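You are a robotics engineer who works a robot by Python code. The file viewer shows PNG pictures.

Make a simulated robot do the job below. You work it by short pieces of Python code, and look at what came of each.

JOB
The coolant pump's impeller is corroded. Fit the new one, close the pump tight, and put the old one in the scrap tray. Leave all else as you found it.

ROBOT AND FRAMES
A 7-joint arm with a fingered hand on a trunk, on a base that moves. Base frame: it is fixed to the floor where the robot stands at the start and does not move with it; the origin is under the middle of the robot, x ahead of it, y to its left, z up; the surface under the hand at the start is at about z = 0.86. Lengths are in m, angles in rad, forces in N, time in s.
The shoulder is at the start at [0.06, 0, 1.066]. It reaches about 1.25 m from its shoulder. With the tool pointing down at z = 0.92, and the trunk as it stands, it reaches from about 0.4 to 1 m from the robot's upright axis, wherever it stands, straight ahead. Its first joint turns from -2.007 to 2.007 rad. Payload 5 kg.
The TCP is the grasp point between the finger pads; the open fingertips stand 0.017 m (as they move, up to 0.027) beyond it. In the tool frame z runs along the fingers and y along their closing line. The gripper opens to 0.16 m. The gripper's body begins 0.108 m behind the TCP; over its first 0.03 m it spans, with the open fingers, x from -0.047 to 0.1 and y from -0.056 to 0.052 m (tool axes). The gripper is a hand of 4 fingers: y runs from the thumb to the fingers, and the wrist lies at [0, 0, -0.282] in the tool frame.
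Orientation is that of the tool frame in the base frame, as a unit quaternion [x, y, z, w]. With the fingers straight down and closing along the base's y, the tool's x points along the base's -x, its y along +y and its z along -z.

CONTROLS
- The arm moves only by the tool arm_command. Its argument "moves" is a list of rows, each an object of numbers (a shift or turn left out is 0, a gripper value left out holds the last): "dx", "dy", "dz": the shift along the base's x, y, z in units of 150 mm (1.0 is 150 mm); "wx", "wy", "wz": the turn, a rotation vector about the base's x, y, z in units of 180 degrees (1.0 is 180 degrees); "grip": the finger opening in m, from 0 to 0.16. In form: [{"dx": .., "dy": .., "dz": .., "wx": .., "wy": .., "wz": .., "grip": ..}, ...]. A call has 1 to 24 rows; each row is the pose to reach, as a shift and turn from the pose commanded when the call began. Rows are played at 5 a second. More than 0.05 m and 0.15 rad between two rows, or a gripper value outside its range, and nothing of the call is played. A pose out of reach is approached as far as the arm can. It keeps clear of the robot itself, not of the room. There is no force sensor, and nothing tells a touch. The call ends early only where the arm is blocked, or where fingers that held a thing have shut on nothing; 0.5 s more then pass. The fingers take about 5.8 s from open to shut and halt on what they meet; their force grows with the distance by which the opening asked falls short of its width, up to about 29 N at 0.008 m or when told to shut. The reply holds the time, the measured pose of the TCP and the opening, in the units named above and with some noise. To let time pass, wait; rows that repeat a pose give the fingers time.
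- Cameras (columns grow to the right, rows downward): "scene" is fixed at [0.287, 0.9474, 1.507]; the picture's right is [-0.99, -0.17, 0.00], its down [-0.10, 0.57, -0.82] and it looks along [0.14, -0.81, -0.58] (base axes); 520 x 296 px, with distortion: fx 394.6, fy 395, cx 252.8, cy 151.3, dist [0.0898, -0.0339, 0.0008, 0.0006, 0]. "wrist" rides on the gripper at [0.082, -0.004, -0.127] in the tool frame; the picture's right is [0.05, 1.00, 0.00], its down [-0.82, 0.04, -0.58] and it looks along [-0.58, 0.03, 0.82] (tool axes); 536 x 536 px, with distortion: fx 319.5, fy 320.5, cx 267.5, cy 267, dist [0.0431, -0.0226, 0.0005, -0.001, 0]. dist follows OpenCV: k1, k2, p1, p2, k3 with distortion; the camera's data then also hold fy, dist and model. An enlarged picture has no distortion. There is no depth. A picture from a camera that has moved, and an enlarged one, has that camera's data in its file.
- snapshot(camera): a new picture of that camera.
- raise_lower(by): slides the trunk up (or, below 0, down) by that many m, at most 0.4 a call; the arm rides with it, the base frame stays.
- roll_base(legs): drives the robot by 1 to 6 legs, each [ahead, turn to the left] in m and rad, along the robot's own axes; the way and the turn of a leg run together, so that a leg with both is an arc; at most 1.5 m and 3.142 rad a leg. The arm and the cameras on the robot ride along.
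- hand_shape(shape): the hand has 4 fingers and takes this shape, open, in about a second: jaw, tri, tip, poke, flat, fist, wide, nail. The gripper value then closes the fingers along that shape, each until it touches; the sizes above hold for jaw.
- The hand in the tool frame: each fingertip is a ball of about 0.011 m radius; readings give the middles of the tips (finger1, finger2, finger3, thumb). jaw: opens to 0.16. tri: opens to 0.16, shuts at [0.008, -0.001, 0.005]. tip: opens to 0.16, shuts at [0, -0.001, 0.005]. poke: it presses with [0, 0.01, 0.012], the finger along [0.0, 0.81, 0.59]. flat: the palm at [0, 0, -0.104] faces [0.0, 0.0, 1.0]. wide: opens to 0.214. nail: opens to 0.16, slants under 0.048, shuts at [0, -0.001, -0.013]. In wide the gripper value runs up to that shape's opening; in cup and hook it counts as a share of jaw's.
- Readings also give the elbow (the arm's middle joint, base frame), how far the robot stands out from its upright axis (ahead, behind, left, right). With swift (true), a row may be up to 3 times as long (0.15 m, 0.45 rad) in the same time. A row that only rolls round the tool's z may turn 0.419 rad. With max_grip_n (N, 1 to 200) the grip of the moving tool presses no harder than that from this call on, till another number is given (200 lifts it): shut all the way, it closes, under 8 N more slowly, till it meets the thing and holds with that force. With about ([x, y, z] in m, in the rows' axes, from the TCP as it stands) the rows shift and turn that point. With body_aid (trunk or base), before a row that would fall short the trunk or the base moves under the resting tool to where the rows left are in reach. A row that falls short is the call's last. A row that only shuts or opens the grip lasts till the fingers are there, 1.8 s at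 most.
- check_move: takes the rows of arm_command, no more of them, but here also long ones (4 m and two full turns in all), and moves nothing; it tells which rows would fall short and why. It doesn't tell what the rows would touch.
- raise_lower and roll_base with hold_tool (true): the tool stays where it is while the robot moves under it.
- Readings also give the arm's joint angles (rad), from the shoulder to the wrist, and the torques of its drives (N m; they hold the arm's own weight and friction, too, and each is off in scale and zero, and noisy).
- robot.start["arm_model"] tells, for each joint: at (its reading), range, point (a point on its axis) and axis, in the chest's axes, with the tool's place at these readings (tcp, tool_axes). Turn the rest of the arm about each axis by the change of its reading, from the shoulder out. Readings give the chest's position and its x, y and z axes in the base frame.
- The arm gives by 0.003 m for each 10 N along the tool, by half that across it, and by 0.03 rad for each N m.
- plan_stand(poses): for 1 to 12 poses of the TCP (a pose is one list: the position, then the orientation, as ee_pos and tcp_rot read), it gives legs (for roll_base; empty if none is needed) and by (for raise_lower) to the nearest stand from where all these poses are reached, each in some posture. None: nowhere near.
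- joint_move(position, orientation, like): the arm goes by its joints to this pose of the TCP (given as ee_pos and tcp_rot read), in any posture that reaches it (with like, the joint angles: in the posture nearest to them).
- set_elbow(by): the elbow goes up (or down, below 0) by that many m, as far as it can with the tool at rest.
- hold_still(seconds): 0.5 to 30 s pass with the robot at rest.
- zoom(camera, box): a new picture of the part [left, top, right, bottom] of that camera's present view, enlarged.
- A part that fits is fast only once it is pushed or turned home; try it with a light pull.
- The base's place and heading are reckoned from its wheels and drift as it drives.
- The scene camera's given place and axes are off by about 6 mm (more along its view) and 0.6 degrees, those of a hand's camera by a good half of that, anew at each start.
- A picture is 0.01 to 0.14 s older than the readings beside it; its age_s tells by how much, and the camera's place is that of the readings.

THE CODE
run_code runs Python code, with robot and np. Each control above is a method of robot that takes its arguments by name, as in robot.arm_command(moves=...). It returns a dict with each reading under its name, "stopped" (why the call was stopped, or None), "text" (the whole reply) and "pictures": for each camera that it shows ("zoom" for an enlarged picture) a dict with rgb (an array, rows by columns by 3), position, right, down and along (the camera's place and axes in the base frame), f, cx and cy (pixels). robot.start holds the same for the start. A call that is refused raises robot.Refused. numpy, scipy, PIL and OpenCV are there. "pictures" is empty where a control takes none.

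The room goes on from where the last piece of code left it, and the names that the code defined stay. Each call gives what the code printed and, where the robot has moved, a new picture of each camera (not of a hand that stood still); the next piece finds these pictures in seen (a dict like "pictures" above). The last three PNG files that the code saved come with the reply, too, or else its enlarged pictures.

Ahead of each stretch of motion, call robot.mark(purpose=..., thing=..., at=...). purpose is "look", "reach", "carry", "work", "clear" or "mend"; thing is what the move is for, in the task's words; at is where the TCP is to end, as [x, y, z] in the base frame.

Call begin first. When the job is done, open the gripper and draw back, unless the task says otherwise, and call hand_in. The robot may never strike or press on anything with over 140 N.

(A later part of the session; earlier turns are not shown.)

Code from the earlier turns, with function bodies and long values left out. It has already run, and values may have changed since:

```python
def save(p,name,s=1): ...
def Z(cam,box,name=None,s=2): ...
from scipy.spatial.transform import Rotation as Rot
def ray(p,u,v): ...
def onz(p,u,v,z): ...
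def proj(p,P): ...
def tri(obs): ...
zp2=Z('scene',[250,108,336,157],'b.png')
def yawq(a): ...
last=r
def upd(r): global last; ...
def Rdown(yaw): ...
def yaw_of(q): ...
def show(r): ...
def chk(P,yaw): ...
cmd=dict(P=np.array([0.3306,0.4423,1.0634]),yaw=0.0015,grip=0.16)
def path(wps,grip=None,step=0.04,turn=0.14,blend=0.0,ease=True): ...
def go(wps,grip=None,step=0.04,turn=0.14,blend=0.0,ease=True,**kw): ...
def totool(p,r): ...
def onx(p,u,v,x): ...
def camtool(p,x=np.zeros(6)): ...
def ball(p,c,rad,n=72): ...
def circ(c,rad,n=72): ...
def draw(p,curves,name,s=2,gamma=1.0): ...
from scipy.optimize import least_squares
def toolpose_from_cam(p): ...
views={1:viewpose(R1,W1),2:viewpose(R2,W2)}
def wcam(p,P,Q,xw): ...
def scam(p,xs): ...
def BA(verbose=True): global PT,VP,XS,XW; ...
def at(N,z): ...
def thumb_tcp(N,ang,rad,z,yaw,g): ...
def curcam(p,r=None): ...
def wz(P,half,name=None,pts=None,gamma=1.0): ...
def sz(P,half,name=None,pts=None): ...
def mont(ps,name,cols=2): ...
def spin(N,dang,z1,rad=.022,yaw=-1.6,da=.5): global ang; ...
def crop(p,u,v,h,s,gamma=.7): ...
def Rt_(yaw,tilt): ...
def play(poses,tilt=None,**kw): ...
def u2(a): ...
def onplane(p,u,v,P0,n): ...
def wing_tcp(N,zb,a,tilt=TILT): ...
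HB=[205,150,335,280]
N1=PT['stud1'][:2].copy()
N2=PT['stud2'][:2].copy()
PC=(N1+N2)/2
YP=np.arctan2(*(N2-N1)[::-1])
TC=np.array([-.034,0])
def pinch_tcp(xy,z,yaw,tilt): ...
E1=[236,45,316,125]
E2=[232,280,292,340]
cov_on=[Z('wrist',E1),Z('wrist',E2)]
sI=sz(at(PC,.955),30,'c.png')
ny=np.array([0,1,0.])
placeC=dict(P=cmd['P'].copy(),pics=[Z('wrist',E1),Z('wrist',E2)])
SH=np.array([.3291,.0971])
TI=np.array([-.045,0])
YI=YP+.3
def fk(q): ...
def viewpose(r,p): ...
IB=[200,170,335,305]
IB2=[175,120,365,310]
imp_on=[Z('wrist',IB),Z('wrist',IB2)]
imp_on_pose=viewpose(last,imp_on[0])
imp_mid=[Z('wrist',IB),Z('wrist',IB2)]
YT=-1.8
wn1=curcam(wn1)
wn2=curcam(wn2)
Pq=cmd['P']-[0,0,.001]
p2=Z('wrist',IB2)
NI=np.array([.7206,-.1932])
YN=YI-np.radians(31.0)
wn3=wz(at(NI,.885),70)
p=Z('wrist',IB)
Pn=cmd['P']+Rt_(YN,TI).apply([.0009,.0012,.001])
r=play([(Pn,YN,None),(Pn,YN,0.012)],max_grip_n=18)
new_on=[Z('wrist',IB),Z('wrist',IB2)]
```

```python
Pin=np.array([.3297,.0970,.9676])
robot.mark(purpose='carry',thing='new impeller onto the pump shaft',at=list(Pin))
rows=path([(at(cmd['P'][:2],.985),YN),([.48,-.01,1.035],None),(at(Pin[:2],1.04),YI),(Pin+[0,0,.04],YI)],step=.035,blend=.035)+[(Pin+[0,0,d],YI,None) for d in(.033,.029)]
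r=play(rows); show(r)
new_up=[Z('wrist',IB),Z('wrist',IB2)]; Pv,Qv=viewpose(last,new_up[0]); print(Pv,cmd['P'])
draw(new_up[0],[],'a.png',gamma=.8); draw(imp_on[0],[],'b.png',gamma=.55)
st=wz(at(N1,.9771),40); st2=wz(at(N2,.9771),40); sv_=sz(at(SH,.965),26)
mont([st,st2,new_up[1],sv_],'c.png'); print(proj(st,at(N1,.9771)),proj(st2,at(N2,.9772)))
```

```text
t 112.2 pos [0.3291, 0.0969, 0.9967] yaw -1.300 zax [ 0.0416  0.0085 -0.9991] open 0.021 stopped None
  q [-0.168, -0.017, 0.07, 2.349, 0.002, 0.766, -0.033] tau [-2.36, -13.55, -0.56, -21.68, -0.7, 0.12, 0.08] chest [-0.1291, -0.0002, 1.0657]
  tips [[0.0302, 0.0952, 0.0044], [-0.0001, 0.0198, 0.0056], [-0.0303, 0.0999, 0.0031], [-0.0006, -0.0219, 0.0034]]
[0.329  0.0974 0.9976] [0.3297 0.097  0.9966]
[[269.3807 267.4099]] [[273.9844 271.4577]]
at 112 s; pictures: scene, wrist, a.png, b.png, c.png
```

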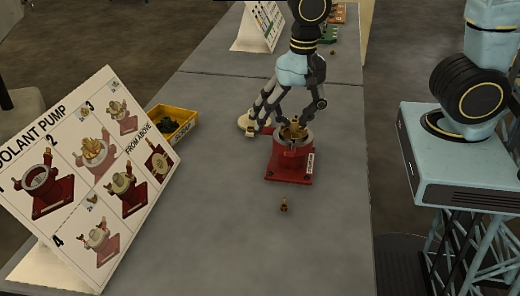

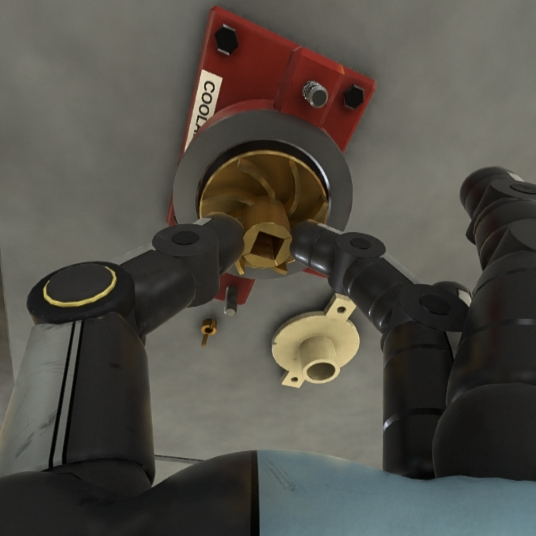

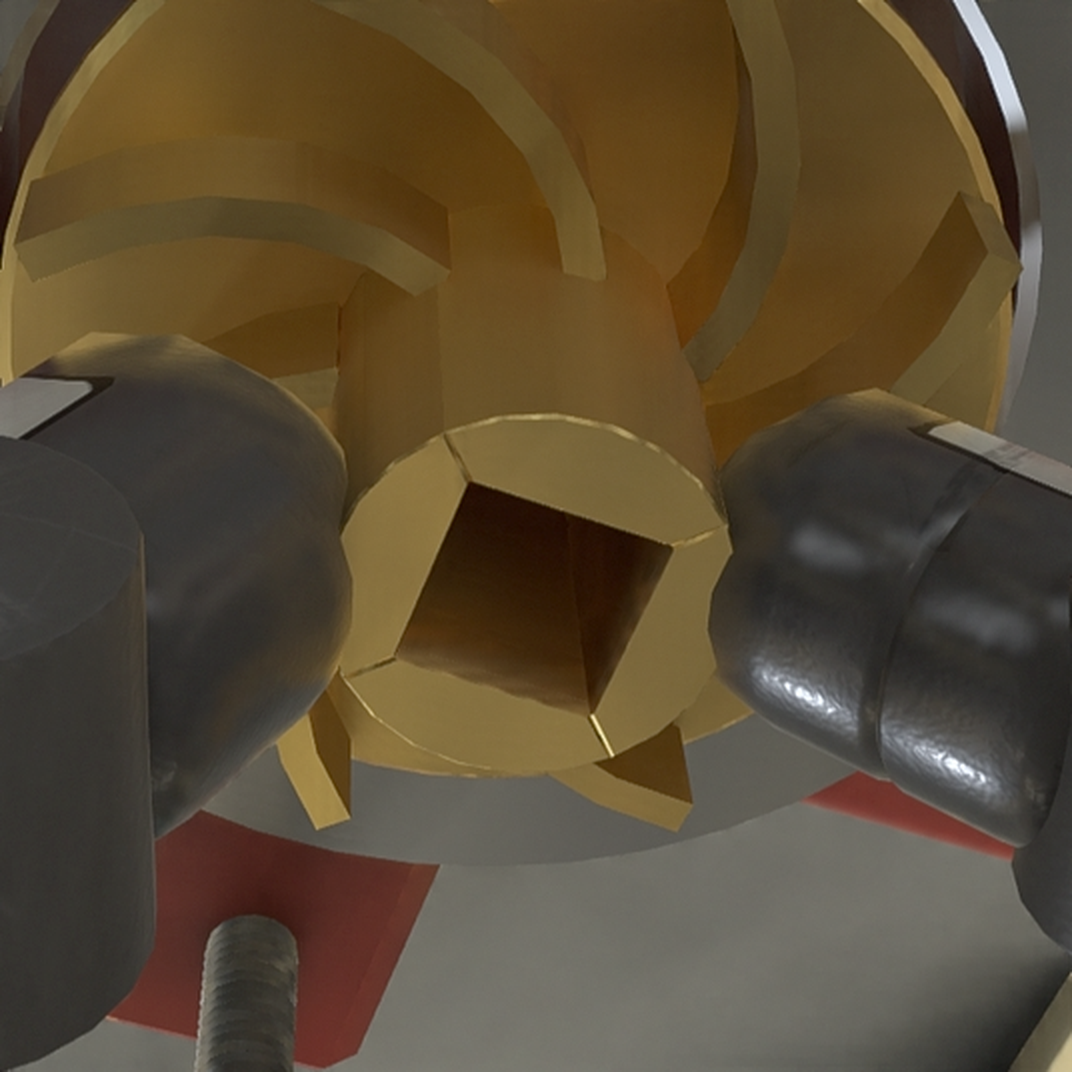

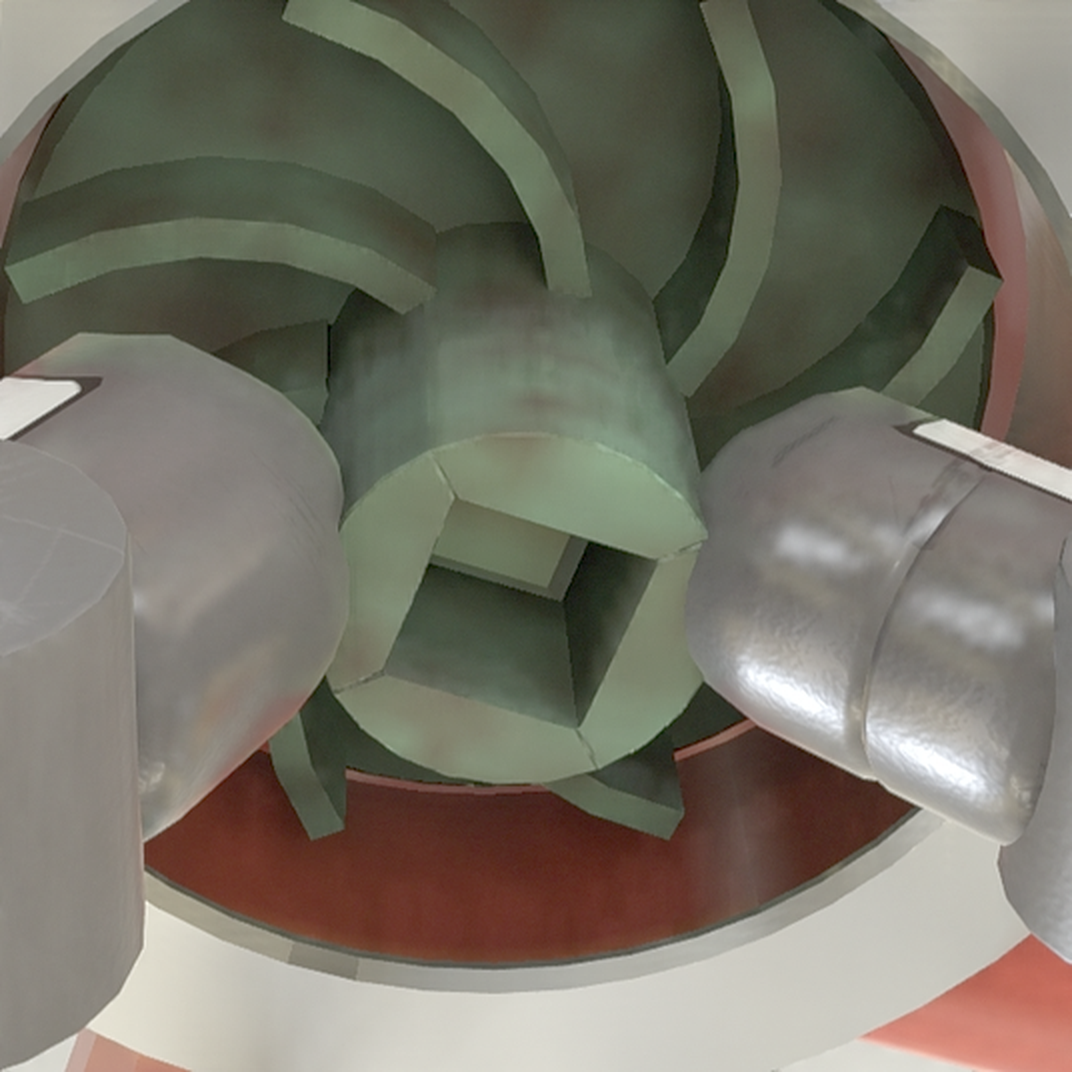

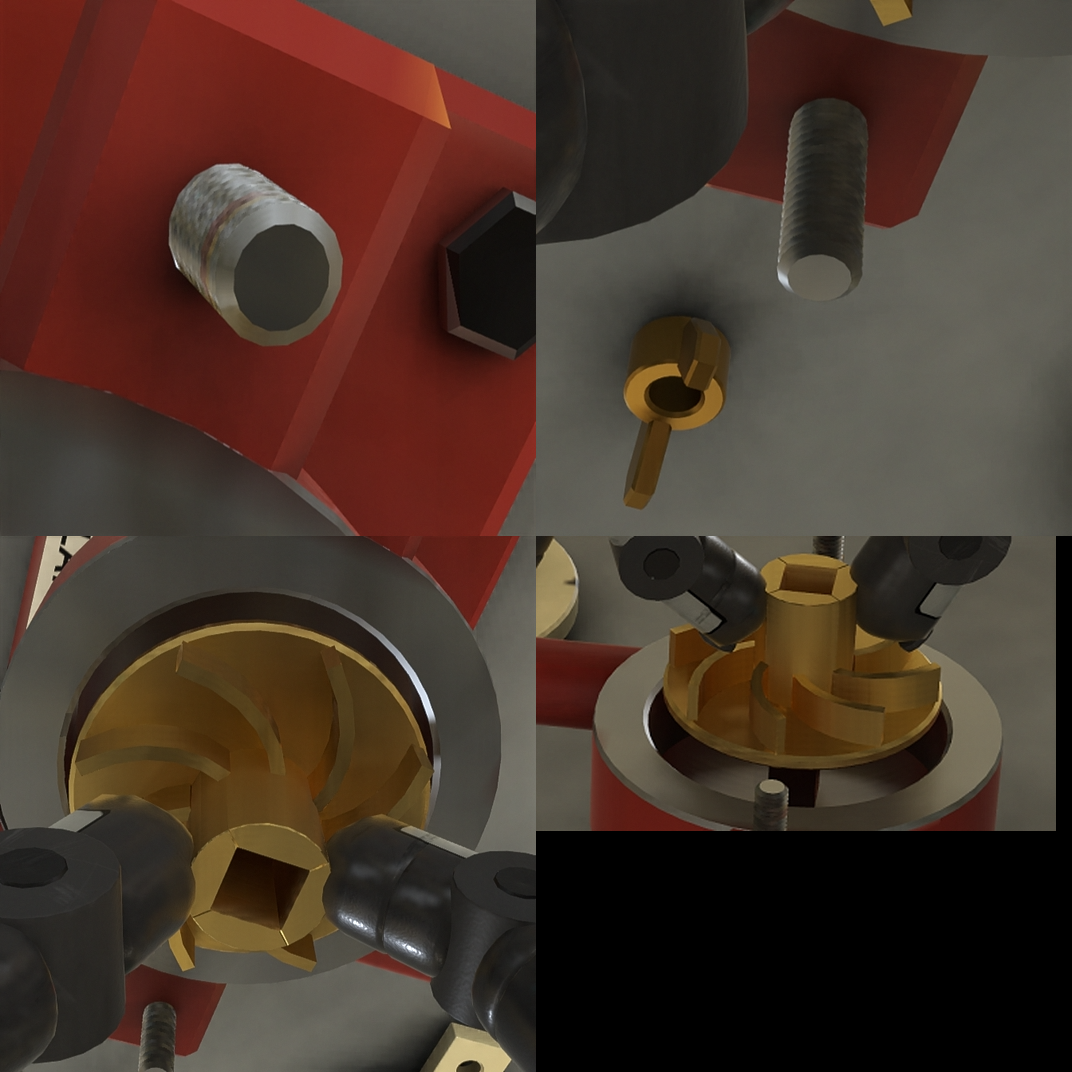

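```python
def refine_pose(P,Q,obs,sp=.001,sr=.0015):
    def res(x):
        e=[]
        for p,X,u,v in obs: e+=list(proj(wcam(p,P+x[:3],Rot.from_rotvec(x[3:])*Q,XW),X)[0]-[u,v])
        return np.r_[np.array(e)/1.5,x[:3]/sp,x[3:]/sr]
    s=least_squares(res,np.zeros(6),x_scale=1e-3); print('refine',s.x,np.round(s.fun[:-6],1))
    return P+s.x[:3],Rot.from_rotvec(s.x[3:])*Q
Pv2,Qv2=refine_pose(Pv,Qv,[(st,at(N1,.9771),282,277),(st2,at(N2,.9772),284,277)])
old=[(456,498),(657,560),(580,727),(385,673),(5,268),(1003,280),(312,839),(669,838)]
new=[(470,483),(672,545),(591,713),(395,657),(14,243),(1019,268),(318,829),(677,831)]
qo=wcam(imp_on[0],*imp_on_pose,XW)
Xo=np.array([onz(qo,u/2,v/2,.9666 if i<4 else .9465) for i,(u,v) in enumerate(old)]); c0=Xo[:4].mean(0); print(c0,np.linalg.norm(Xo[:,:2]-c0[:2],axis=1))
d=Xo[:4]-np.roll(Xo[:4],1,0); print(np.degrees(np.arctan2(d[:,1],d[:,0])))
Xm=Xo-c0
qn=wcam(new_up[0],Pv2,Qv2,XW)
s=least_squares(lambda x:np.r_[(proj(qn,Rot.from_rotvec(x[3:]).apply(Xm)+x[:3])*2-new).ravel(),x[3:5]/.02],np.r_[c0+[0,0,.03],0,0,0],x_scale=1e-3)
print(s.x,np.abs(s.fun).max(),'bottom',s.x[:3]+Rot.from_rotvec(s.x[3:]).apply([0,0,-.034]),'shaft',SH)
print('scene hub',onplane(sv_,810-536,579-536,at(SH,0),ny),'disc',onplane(sv_,803-536,689-536,at(SH,0),ny),'flange',onplane(sv_,798-536,728-536,at(SH,0),ny))
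```

```text
refine [-0.001   0.0002 -0.0002  0.0001  0.     -0.0005] [ 0.1  0.  -0.3 -0.1]
[0.3297 0.0964 0.9666] [0.009  0.009  0.009  0.009  0.0343 0.0343 0.0345 0.0345]
[ 88.2728  -2.1433 -91.6237 178.5354]
[ 0.3284  0.0979  0.9972 -0.0048  0.0016 -0.0101] 2.8396849912840594 bottom [0.3283 0.0978 0.9632] shaft [0.3291 0.0971]
scene hub [0.3282 0.0971 0.9971] disc [0.3282 0.0971 0.965 ] flange [0.3288 0.0971 0.9533]
at 112 s; pictures: none, as the robot has not moved
```

```python
Pin=np.array([.3302,.0965,.966]); YI2=YI+.01
robot.mark(purpose='work',thing='new impeller: press it onto the shaft',at=list(Pin))
r=play([(at(Pin[:2],z),YI2,None) for z in(.993,.990,.987,.984,.981)]); show(r)
p=[Z('wrist',IB),Z('wrist',IB2)]; print(viewpose(last,p[0])[0],cmd['P'])
mont([new_up[0],p[0],p[1],sz(at(SH,.965),26)],'a.png')
```

```text
t 113.4 pos [0.3283, 0.096, 0.9814] yaw -1.293 zax [ 0.0416  0.0087 -0.9991] open 0.0208 stopped None
  q [-0.168, 0.009, 0.07, 2.365, -0.002, 0.726, -0.042] tau [-2.17, -13.54, 0.34, -19.9, -0.77, -0.1, 0.18] chest [-0.1292, -0.0003, 1.0657]
  tips [[0.0302, 0.0952, 0.0044], [-0.0001, 0.0198, 0.0056], [-0.0303, 0.0999, 0.0031], [-0.0006, -0.0219, 0.0034]]
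[0.3288 0.0963 0.9816] [0.3302 0.0965 0.981 ]
at 113 s; pictures: scene, wrist, a.png
```

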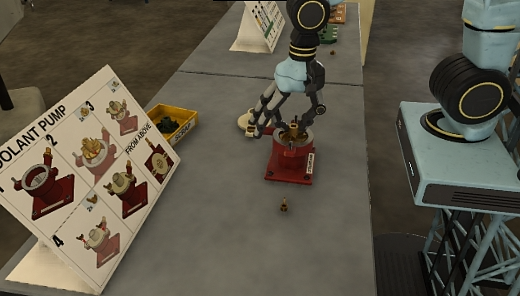

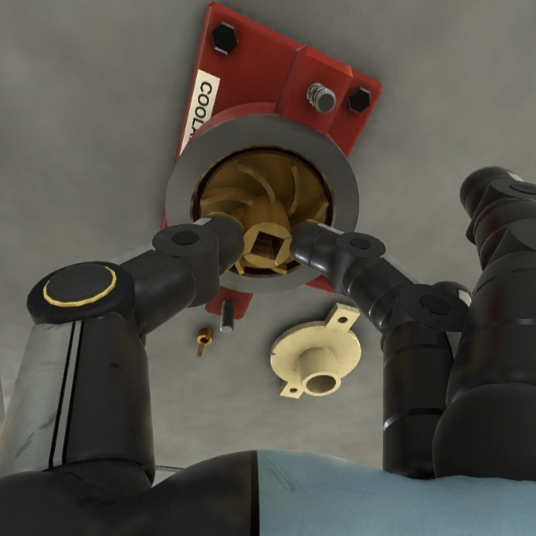

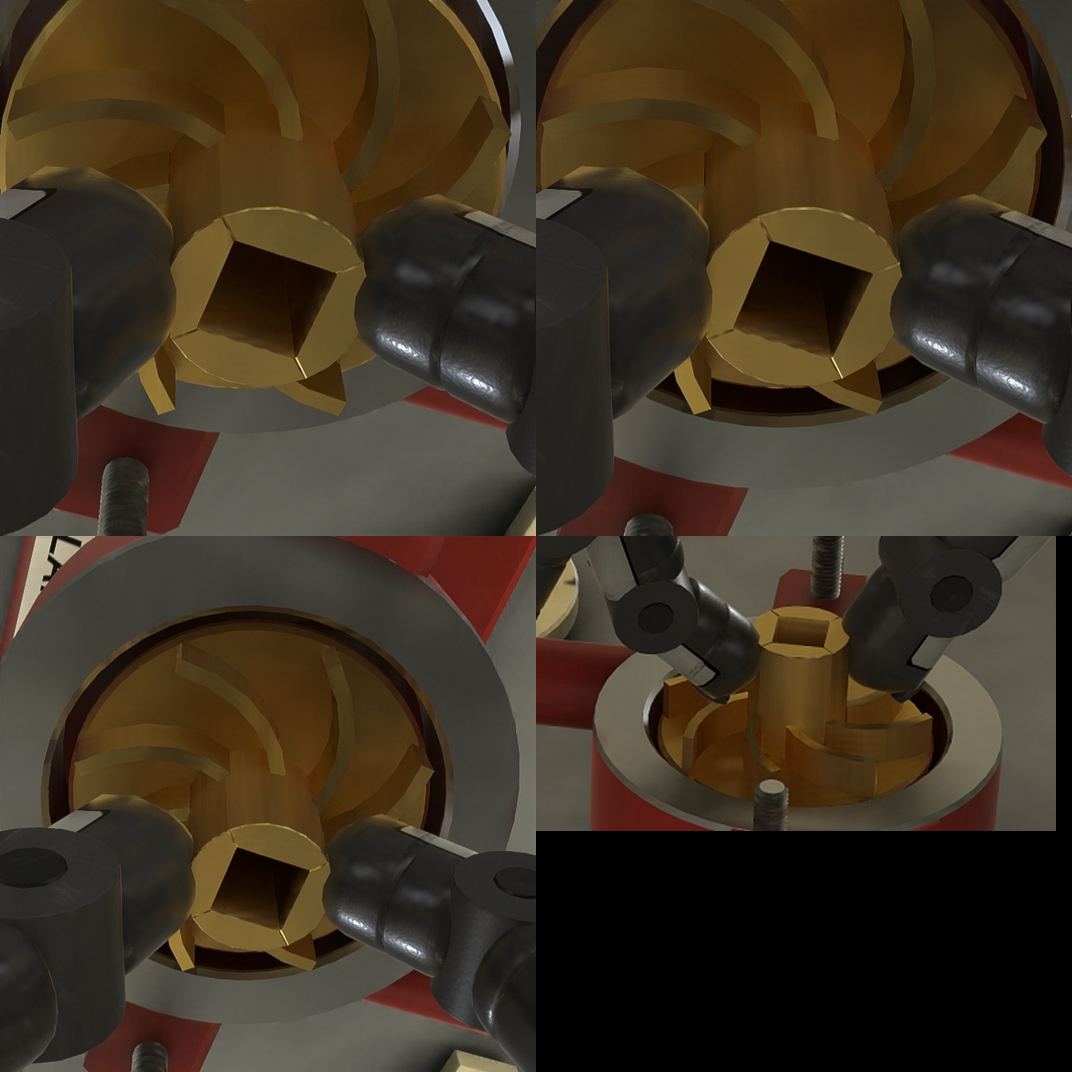

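```python
r=play([(at(Pin[:2],z),YI2,None) for z in(.977,.972,.968,.9655,.964)]); show(r)
p=[Z('wrist',IB),Z('wrist',IB2)]; print(viewpose(last,p[0])[0],cmd['P'])
sN=sz(at(PC,.955),30)
mont([crop(imp_on[0],268,268,268,1,.6),crop(p[0],268,268,268,1,.7),sI,sN],'a.png')
draw(sN,[proj(sN,circ([.3292,.0971,.9666],.0125,24))],'b.png')
```

```text
t 114.6 pos [0.3285, 0.0967, 0.9661] yaw -1.293 zax [ 0.0428  0.0103 -0.999 ] open 0.0208 stopped None
  q [-0.168, 0.033, 0.07, 2.382, -0.003, 0.682, -0.038] tau [-2.03, -12.39, 0.52, -17.95, -0.63, -0.09, 0.09] chest [-0.1294, -0.0004, 1.0658]
  tips [[0.0302, 0.0952, 0.0044], [-0.0001, 0.0198, 0.0056], [-0.0303, 0.0999, 0.0031], [-0.0006, -0.0219, 0.0034]]
[0.329  0.0964 0.9663] [0.3302 0.0965 0.964 ]
at 115 s; pictures: scene, wrist, a.png, b.png
```

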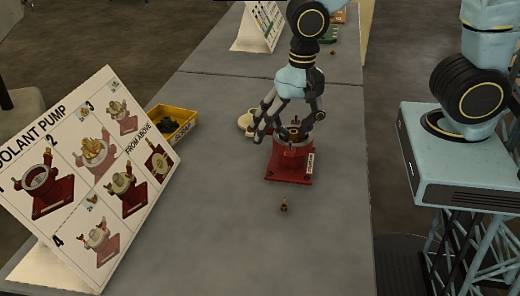

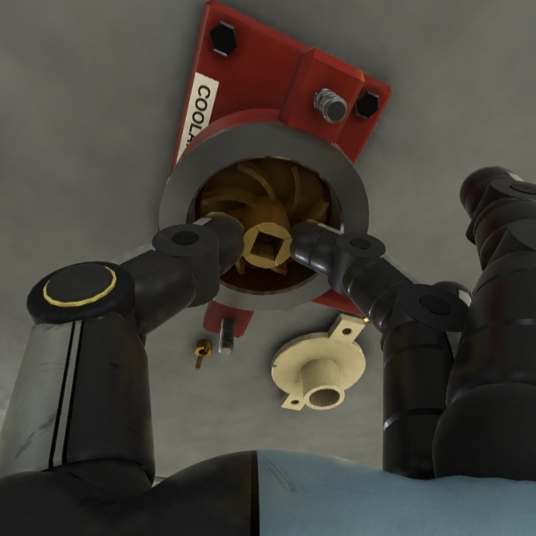

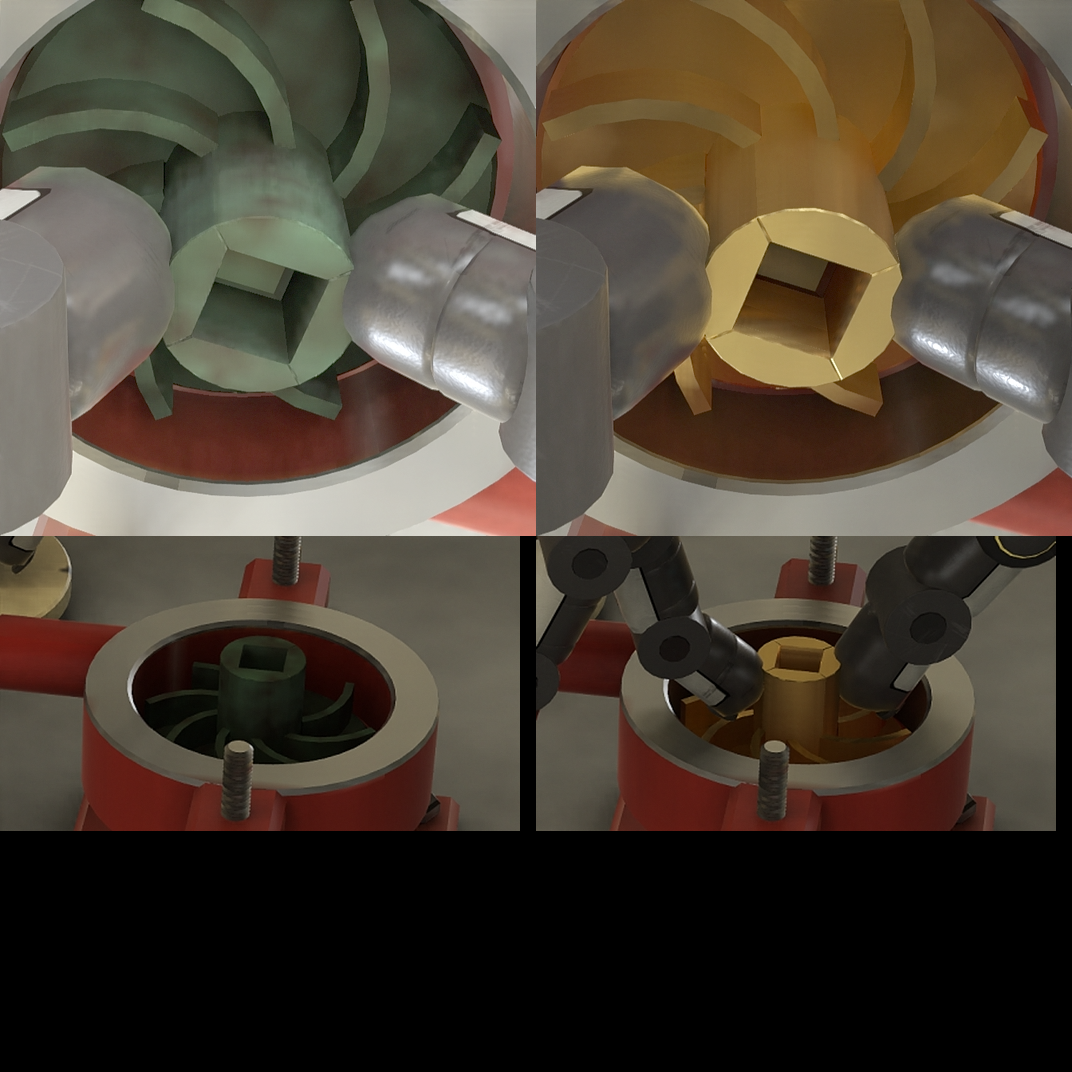

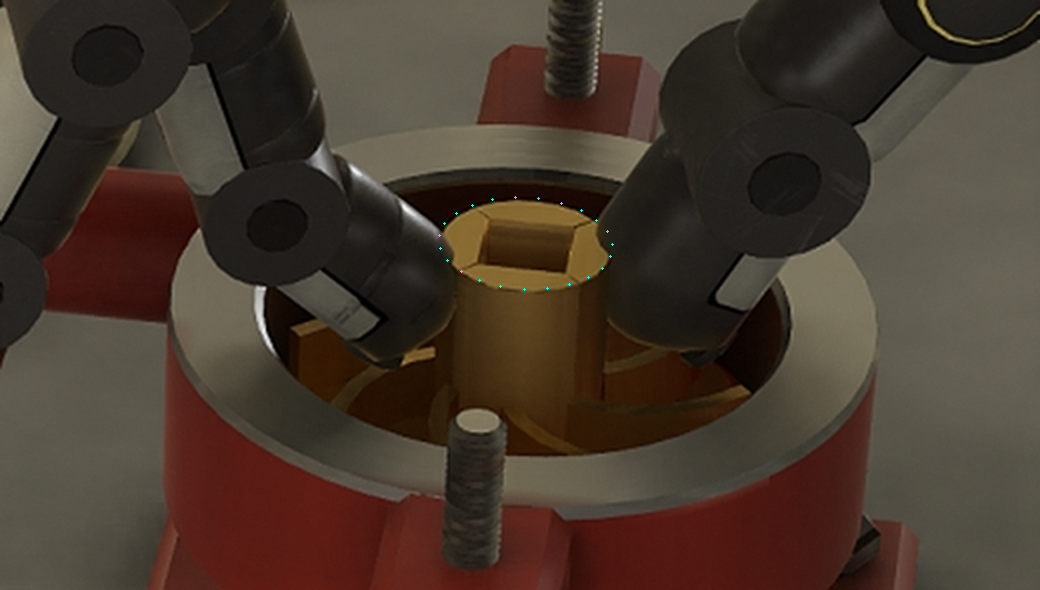

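```python
r=play([(at(Pin[:2],.962),YI2,None)]); show(r)
robot.mark(purpose='clear',thing='new impeller',at=[*Pin[:2],1.02])
r=play([(at(Pin[:2],.966),YI2,None),(at(Pin[:2],.966),YI2,0.03)]); show(r)
Pc=placeC['P'].copy()
robot.mark(purpose='reach',thing='pump cover',at=list(Pc))
rows=path([(at(Pin[:2],1.025),YI2),(at(Pc[:2],1.0),YP),(Pc+[0,0,.035],YP)],step=.03,blend=.035)
rows=[(P,y,None if i<1 else .056) for i,(P,y,g) in enumerate(rows)]
r=play(rows,tilt=TC,max_grip_n=200); show(r)
sN2=sz(at(PC,.955),30,'a.png',pts=[circ([.3292,.0971,.9666],.0125,24)])
q=wz(Pc,150,'b.png',pts=[circ(at(placeC['meas'][0][:2]+[.0007,0],.9065),.0205,36)])
```

```text
t 115.0 pos [0.3284, 0.0967, 0.9659] yaw -1.293 zax [ 0.0428  0.0103 -0.999 ] open 0.0208 stopped None
  q [-0.168, 0.035, 0.07, 2.382, -0.003, 0.681, -0.038] tau [-1.99, -11.25, 0.08, -16.4, -0.72, -0.21, -0.18] chest [-0.1295, -0.0004, 1.0659]
  tips [[0.0302, 0.0952, 0.0044], [-0.0001, 0.0198, 0.0056], [-0.0303, 0.0999, 0.0031], [0.0, -0.0214, 0.0055]]
t 116.7 pos [0.3287, 0.096, 0.9659] yaw -1.293 zax [ 0.0428  0.0103 -0.999 ] open 0.0286 stopped None
  q [-0.168, 0.031, 0.07, 2.382, -0.003, 0.684, -0.038] tau [-2.24, -13.15, -0.5, -17.84, -0.79, 0.2, 0.02] chest [-0.1293, -0.0003, 1.0657]
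  tips [[0.0301, 0.1156, -0.0068], [0.0003, 0.0246, 0.0064], [-0.0304, 0.1151, -0.0072], [0.0002, -0.0261, 0.0043]]
t 119.6 pos [0.4572, -0.0906, 0.9347] yaw -1.602 zax [ 0.0339 -0.0005 -0.9994] open 0.056 stopped None
  q [0.068, 0.297, -0.119, 2.119, 0.063, 0.696, -0.197] tau [-1.72, -20.14, 0.11, -18.18, -0.55, 0.02, 0.11] chest [-0.1292, -0.0004, 1.0657]
  tips [[0.0306, 0.122, -0.012], [0.001, 0.0389, 0.0065], [-0.0298, 0.1241, -0.0147], [0.0003, -0.0411, 0.0044]]
at 120 s; pictures: scene, wrist, a.png, b.png
```

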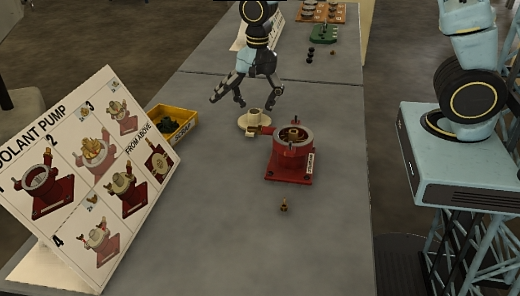

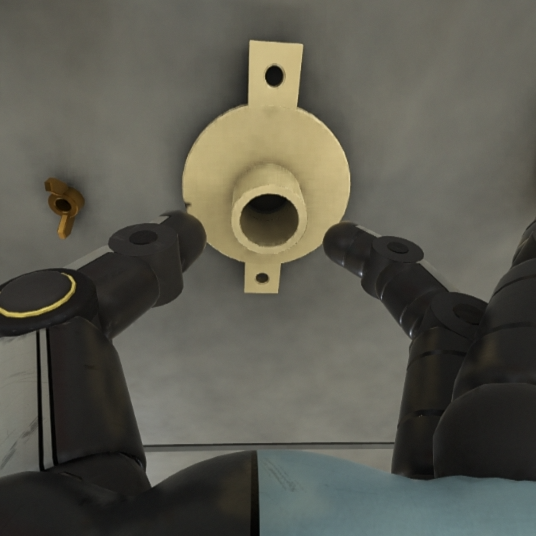

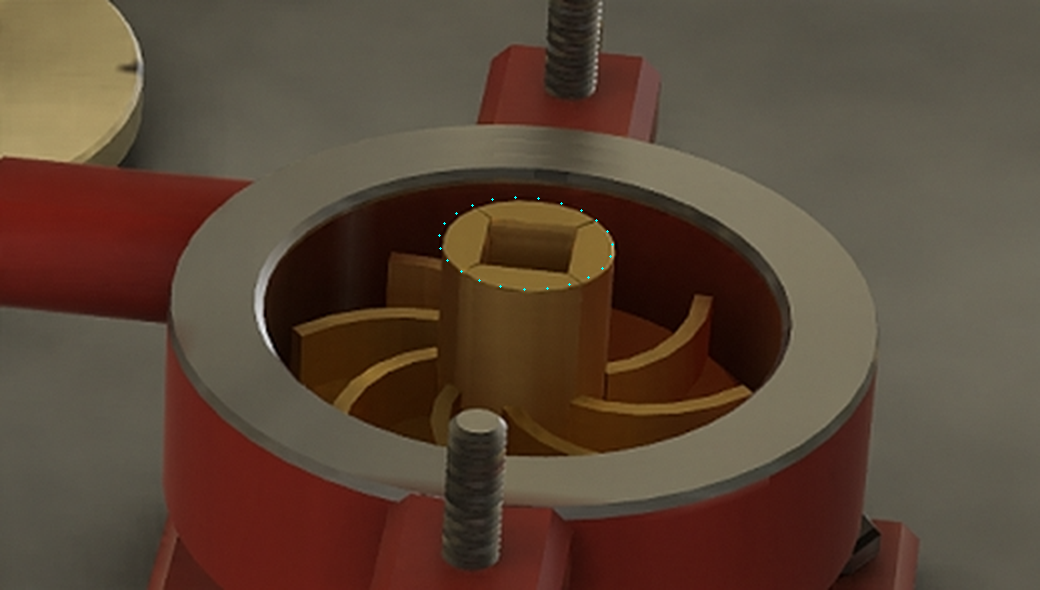

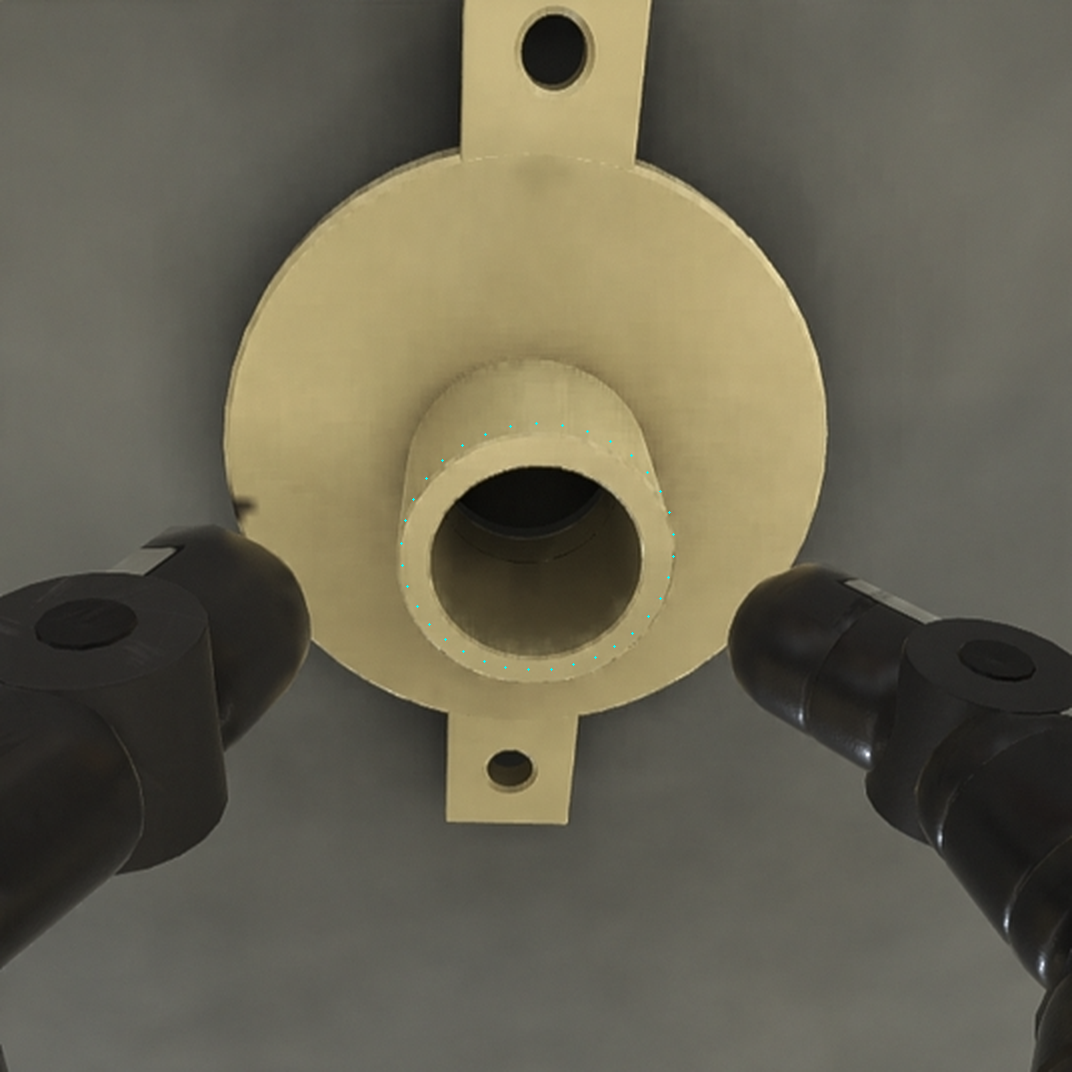

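```python
Pc=Pc+[.0005,-.0008,.0008]
r=go([(Pc,YP)],grip=.05,step=.015)
cv=[Z('wrist',E1),Z('wrist',E2)]; print(viewpose(last,cv[0])[0],cmd['P'])
mont(cov_on+cv,'a.png')
```

```text
t 120.8 pos [0.4575, -0.0913, 0.9004] yaw -1.602 zax [ 0.0339 -0.0005 -0.9994] open 0.0503 stopped None
  q [0.077, 0.349, -0.112, 2.138, 0.075, 0.625, -0.211] tau [-2.03, -22.08, -0.26, -15.81, -0.71, 0.04, -0.05] chest [-0.1293, -0.0004, 1.0657]
  tips [[0.0304, 0.1259, -0.0155], [0.0004, 0.035, 0.0055], [-0.0291, 0.1216, -0.0122], [-0.0004, -0.037, 0.0043]]
[ 0.4577 -0.0906  0.9001] [ 0.4605 -0.0908  0.8988]
at 121 s; pictures: scene, wrist, a.png
```

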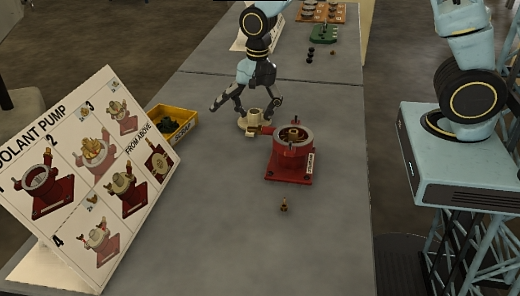

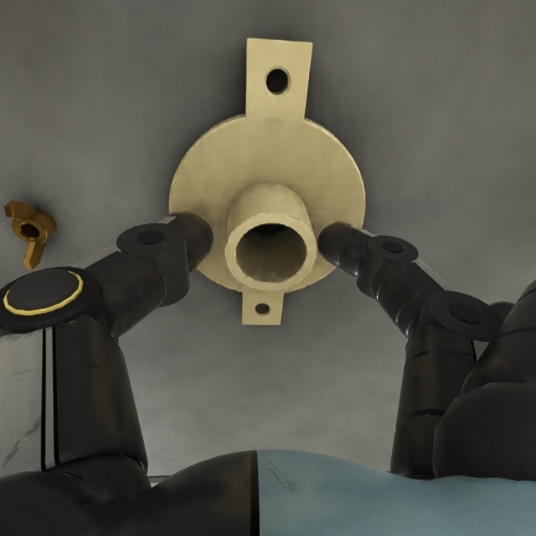

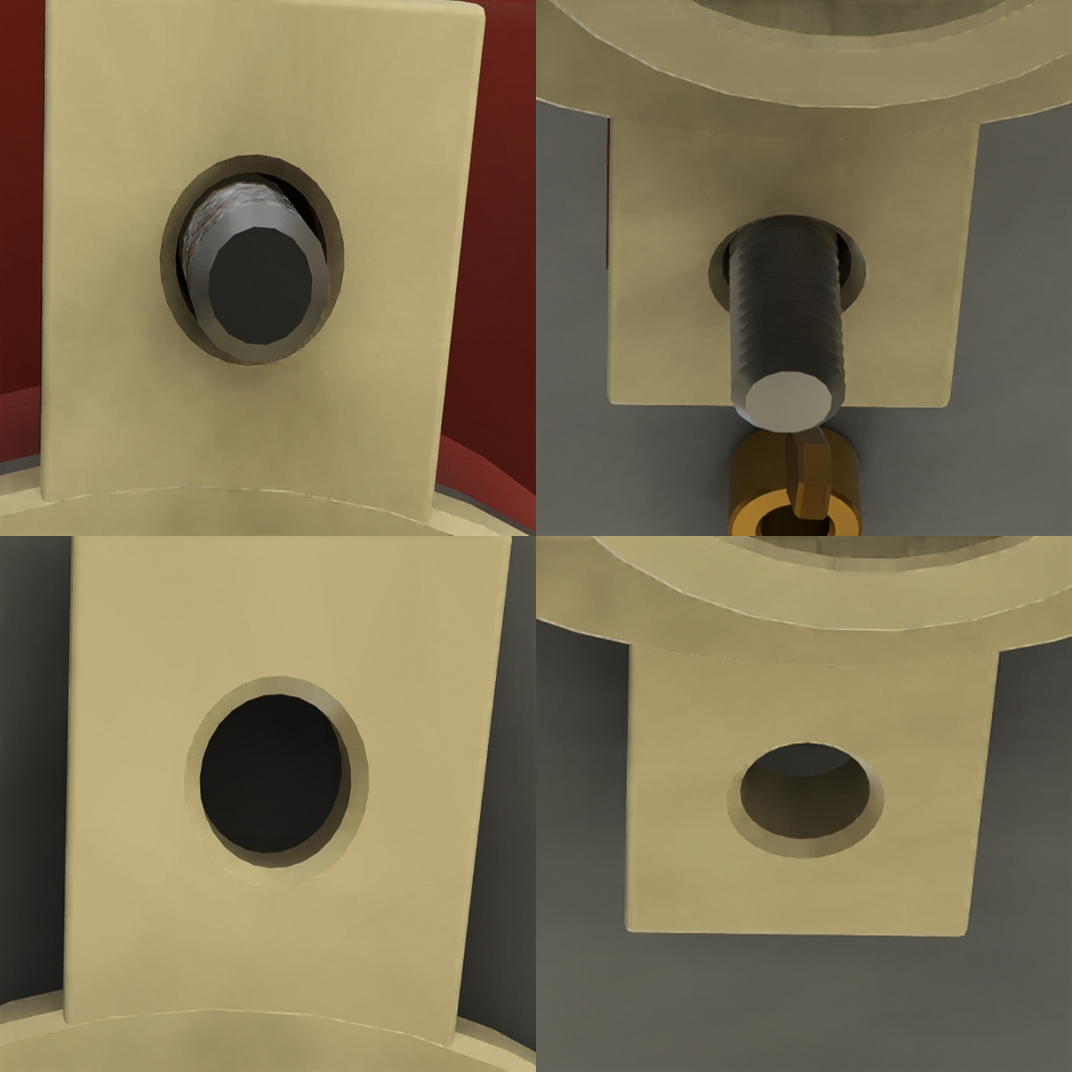

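```python
Pc=Pc+[.001,.0006,0]
r=play([(Pc,YP,None),(Pc,YP,0.028)],max_grip_n=20); show(r)
Pk=np.array([.3293,.0968,.9893])
robot.mark(purpose='carry',thing='pump cover onto the studs',at=list(Pk))
rows=path([(at(Pc[:2],1.04),YP),(at(Pk[:2],1.045),YP),(Pk+[0,0,.036],YP)],step=.03,blend=.04)+[(Pk+[0,0,d],YP,None) for d in(.030,.027)]
r=play(rows); show(r)
cv=[Z('wrist',E1),Z('wrist',E2)]; Pv,Qv=viewpose(last,cv[0]); print(Pv,cmd['P'])
mont(cov_on+cv,'a.png'); sc=sz(at(PC+[0,.03],.975),30,'b.png')
```

```text
t 123.0 pos [0.4597, -0.0906, 0.8992] yaw -1.602 zax [ 0.0339 -0.0005 -0.9994] open 0.0356 stopped None
  q [0.077, 0.353, -0.112, 2.135, 0.075, 0.625, -0.209] tau [-2.05, -23.41, -0.29, -17.95, -0.79, 0.15, -0.01] chest [-0.1292, -0.0004, 1.0657]
  tips [[0.0295, 0.0969, 0.0026], [-0.0005, 0.028, 0.0066], [-0.0298, 0.0961, 0.0039], [-0.0002, -0.029, 0.0043]]
t 126.8 pos [0.3306, 0.0966, 1.0165] yaw -1.602 zax [ 0.0339 -0.0005 -0.9994] open 0.0344 stopped None
  q [-0.166, -0.04, 0.075, 2.318, -0.009, 0.831, 0.278] tau [-1.36, -14.31, 0.13, -24.15, -0.87, -0.05, -0.03] chest [-0.129, -0.0003, 1.0657]
  tips [[0.0306, 0.0945, 0.0042], [-0.0005, 0.028, 0.0066], [-0.0306, 0.0957, 0.0031], [-0.0002, -0.0303, 0.0044]]
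[0.3299 0.0966 1.0177] [0.3293 0.0968 1.0163]
at 127 s; pictures: scene, wrist, a.png, b.png
```

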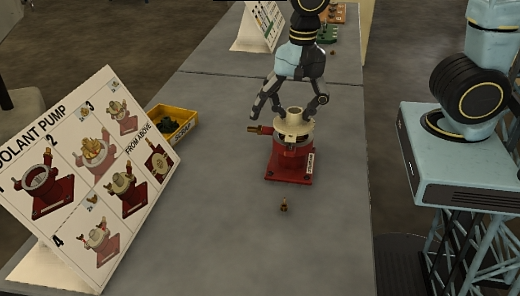

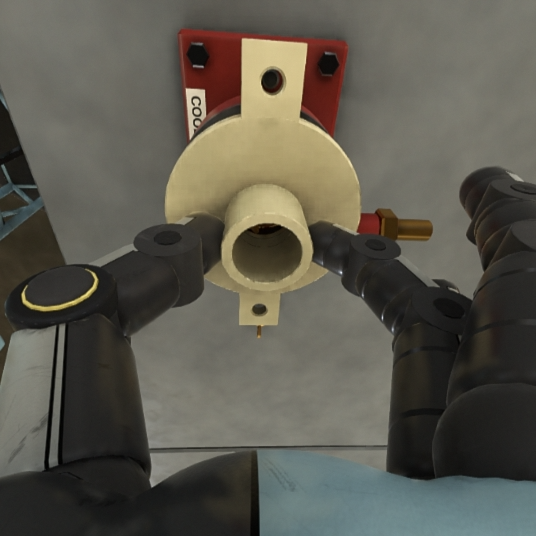

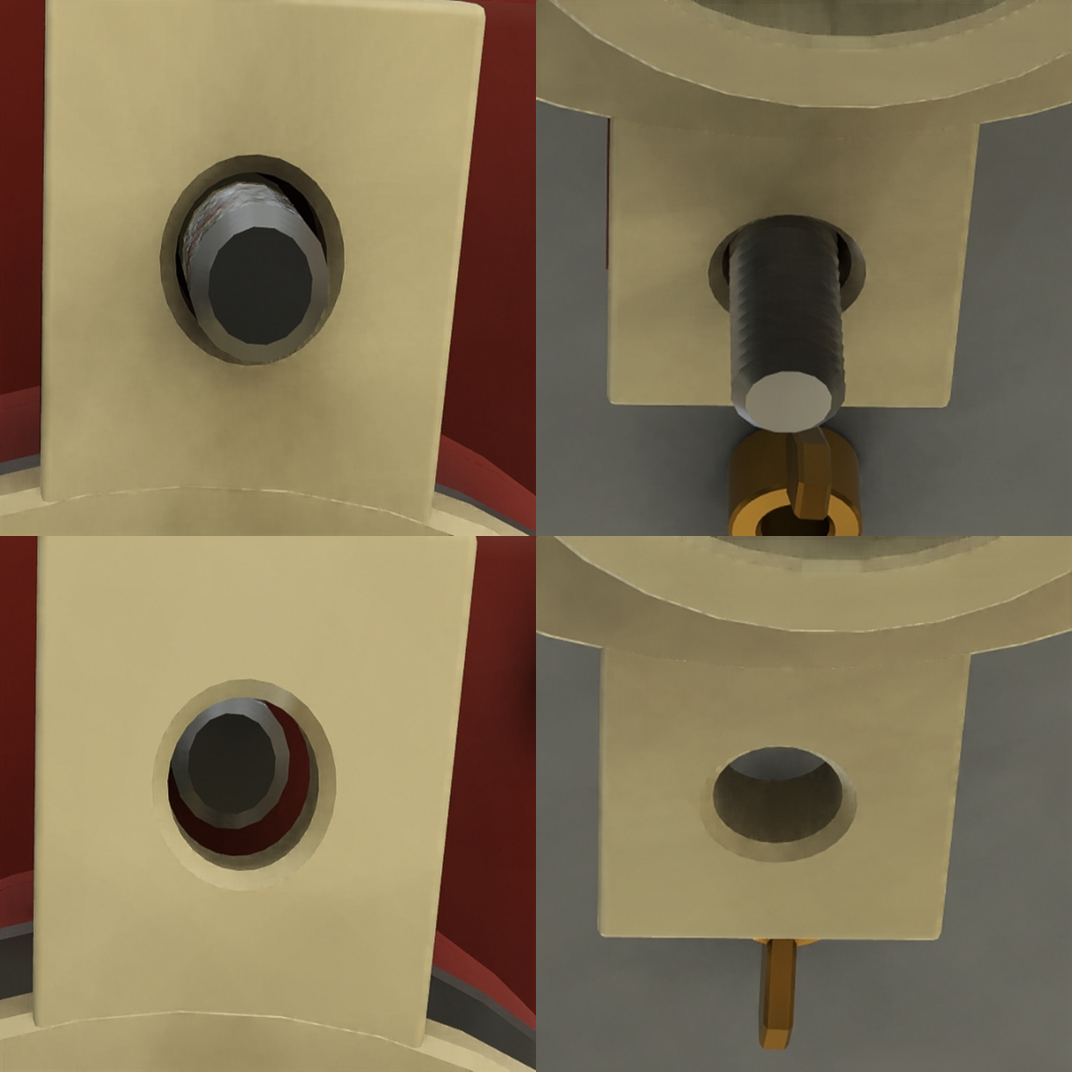

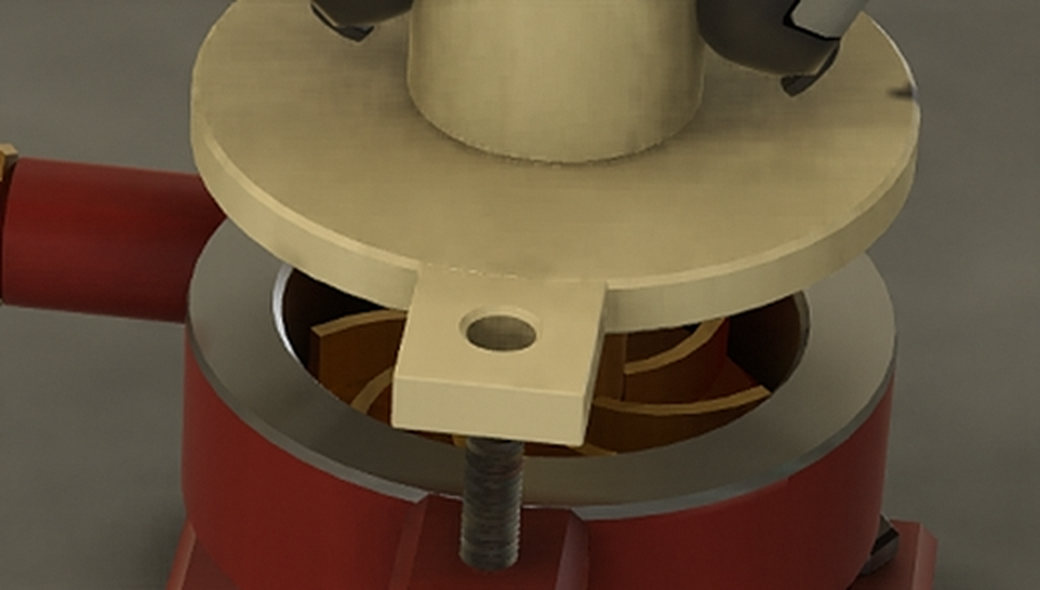

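```python
Pk=Pk+[-.0004,0,0]
r=play([(Pk+[0,0,d],YP,None) for d in(.024,.021,.018,.015,.011)]); show(r)
cv2=[Z('wrist',E1),Z('wrist',E2)]
mont(cv+cv2,'a.png'); sc=sz(at(PC+[0,.03],.975),30,'b.png')
```

```text
t 128.1 pos [0.328, 0.0967, 1.0013] yaw -1.602 zax [ 0.0353 -0.002  -0.9994] open 0.0342 stopped None
  q [-0.168, -0.019, 0.077, 2.34, -0.01, 0.787, 0.283] tau [-1.85, -15.07, 0.23, -22.42, -0.6, 0.26, 0.15] chest [-0.1288, -0.0003, 1.0657]
  tips [[0.0306, 0.0945, 0.0042], [-0.0005, 0.028, 0.0066], [-0.0306, 0.0957, 0.0031], [0.0008, -0.029, 0.0045]]
Traceback (most recent call last):
  File "code60", line 5, in <module>
    mont(cv+cv2,'a.png'); sc=sz(at(PC+[0,.03],.975),30,'b.png')
                             ~~^^^^^^^^^^^^^^^^^^^^^^^^^^^^^^^^
  File "code21", line 11, in sz
    u,v=proj(scam(S0,XS),P)[0]; h=int(half*296/520)
        ~~~~^^^^^^^^^^^^^^^
  File "code4", line 21, in proj
    return cv2.projectPoints(c,np.zeros(3),np.zeros(3),K,np.array(p['dist'],float))[0][:,0]
           ^^^^^^^^^^^^^^^^^
AttributeError: 'list' object has no attribute 'projectPoints'
at 128 s; pictures: scene, wrist, a.png
```

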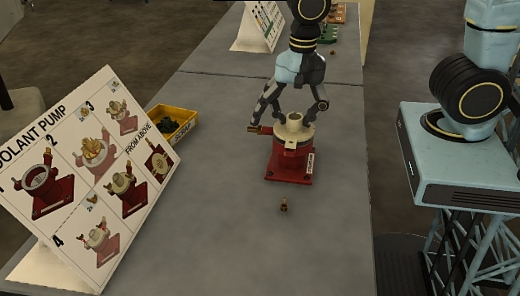

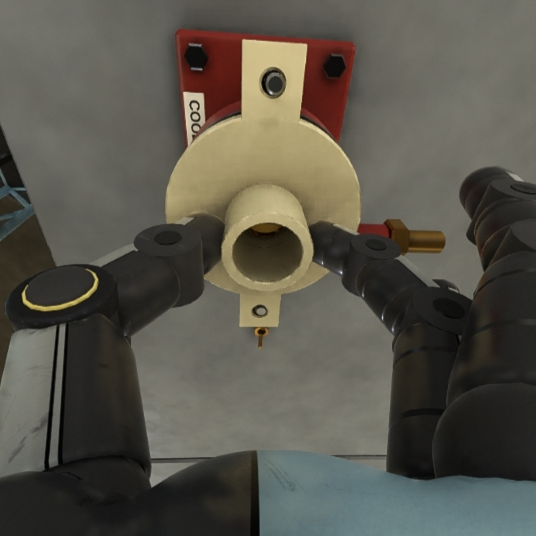

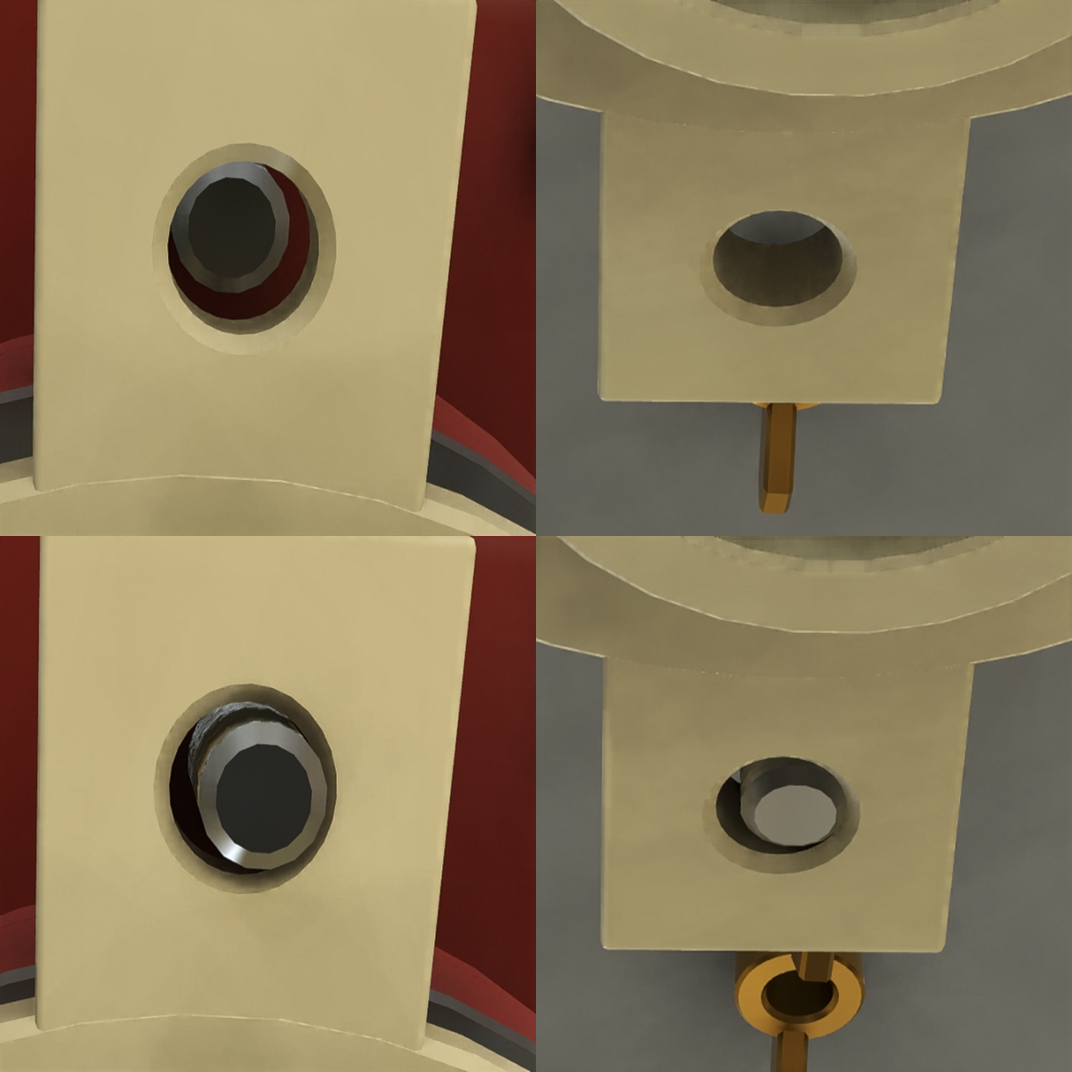

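```python
import cv2
Pk=Pk+[.001,0,0]
r=play([(Pk+[0,0,d],YP,None) for d in(.008,.005,.002,0,-.002)]); show(r)
cvb=[Z('wrist',E1),Z('wrist',E2)]
mont(cov_on+cvb,'a.png'); z=Z('scene',[250,108,336,157]); mont([zp2,z],'b.png',1)
```

```text
t 129.5 pos [0.3292, 0.0977, 0.9886] yaw -1.602 zax [ 0.0339 -0.0005 -0.9994] open 0.0336 stopped None
  q [-0.168, 0.002, 0.077, 2.351, -0.014, 0.756, 0.286] tau [-2.55, -14.77, 1.06, -21.52, -0.64, 0.08, 0.0] chest [-0.1292, -0.0003, 1.0657]
  tips [[0.0306, 0.0945, 0.0042], [-0.0005, 0.028, 0.0066], [-0.0306, 0.0957, 0.0031], [0.0008, -0.029, 0.0045]]
at 129 s; pictures: scene, wrist, a.png, b.png
```

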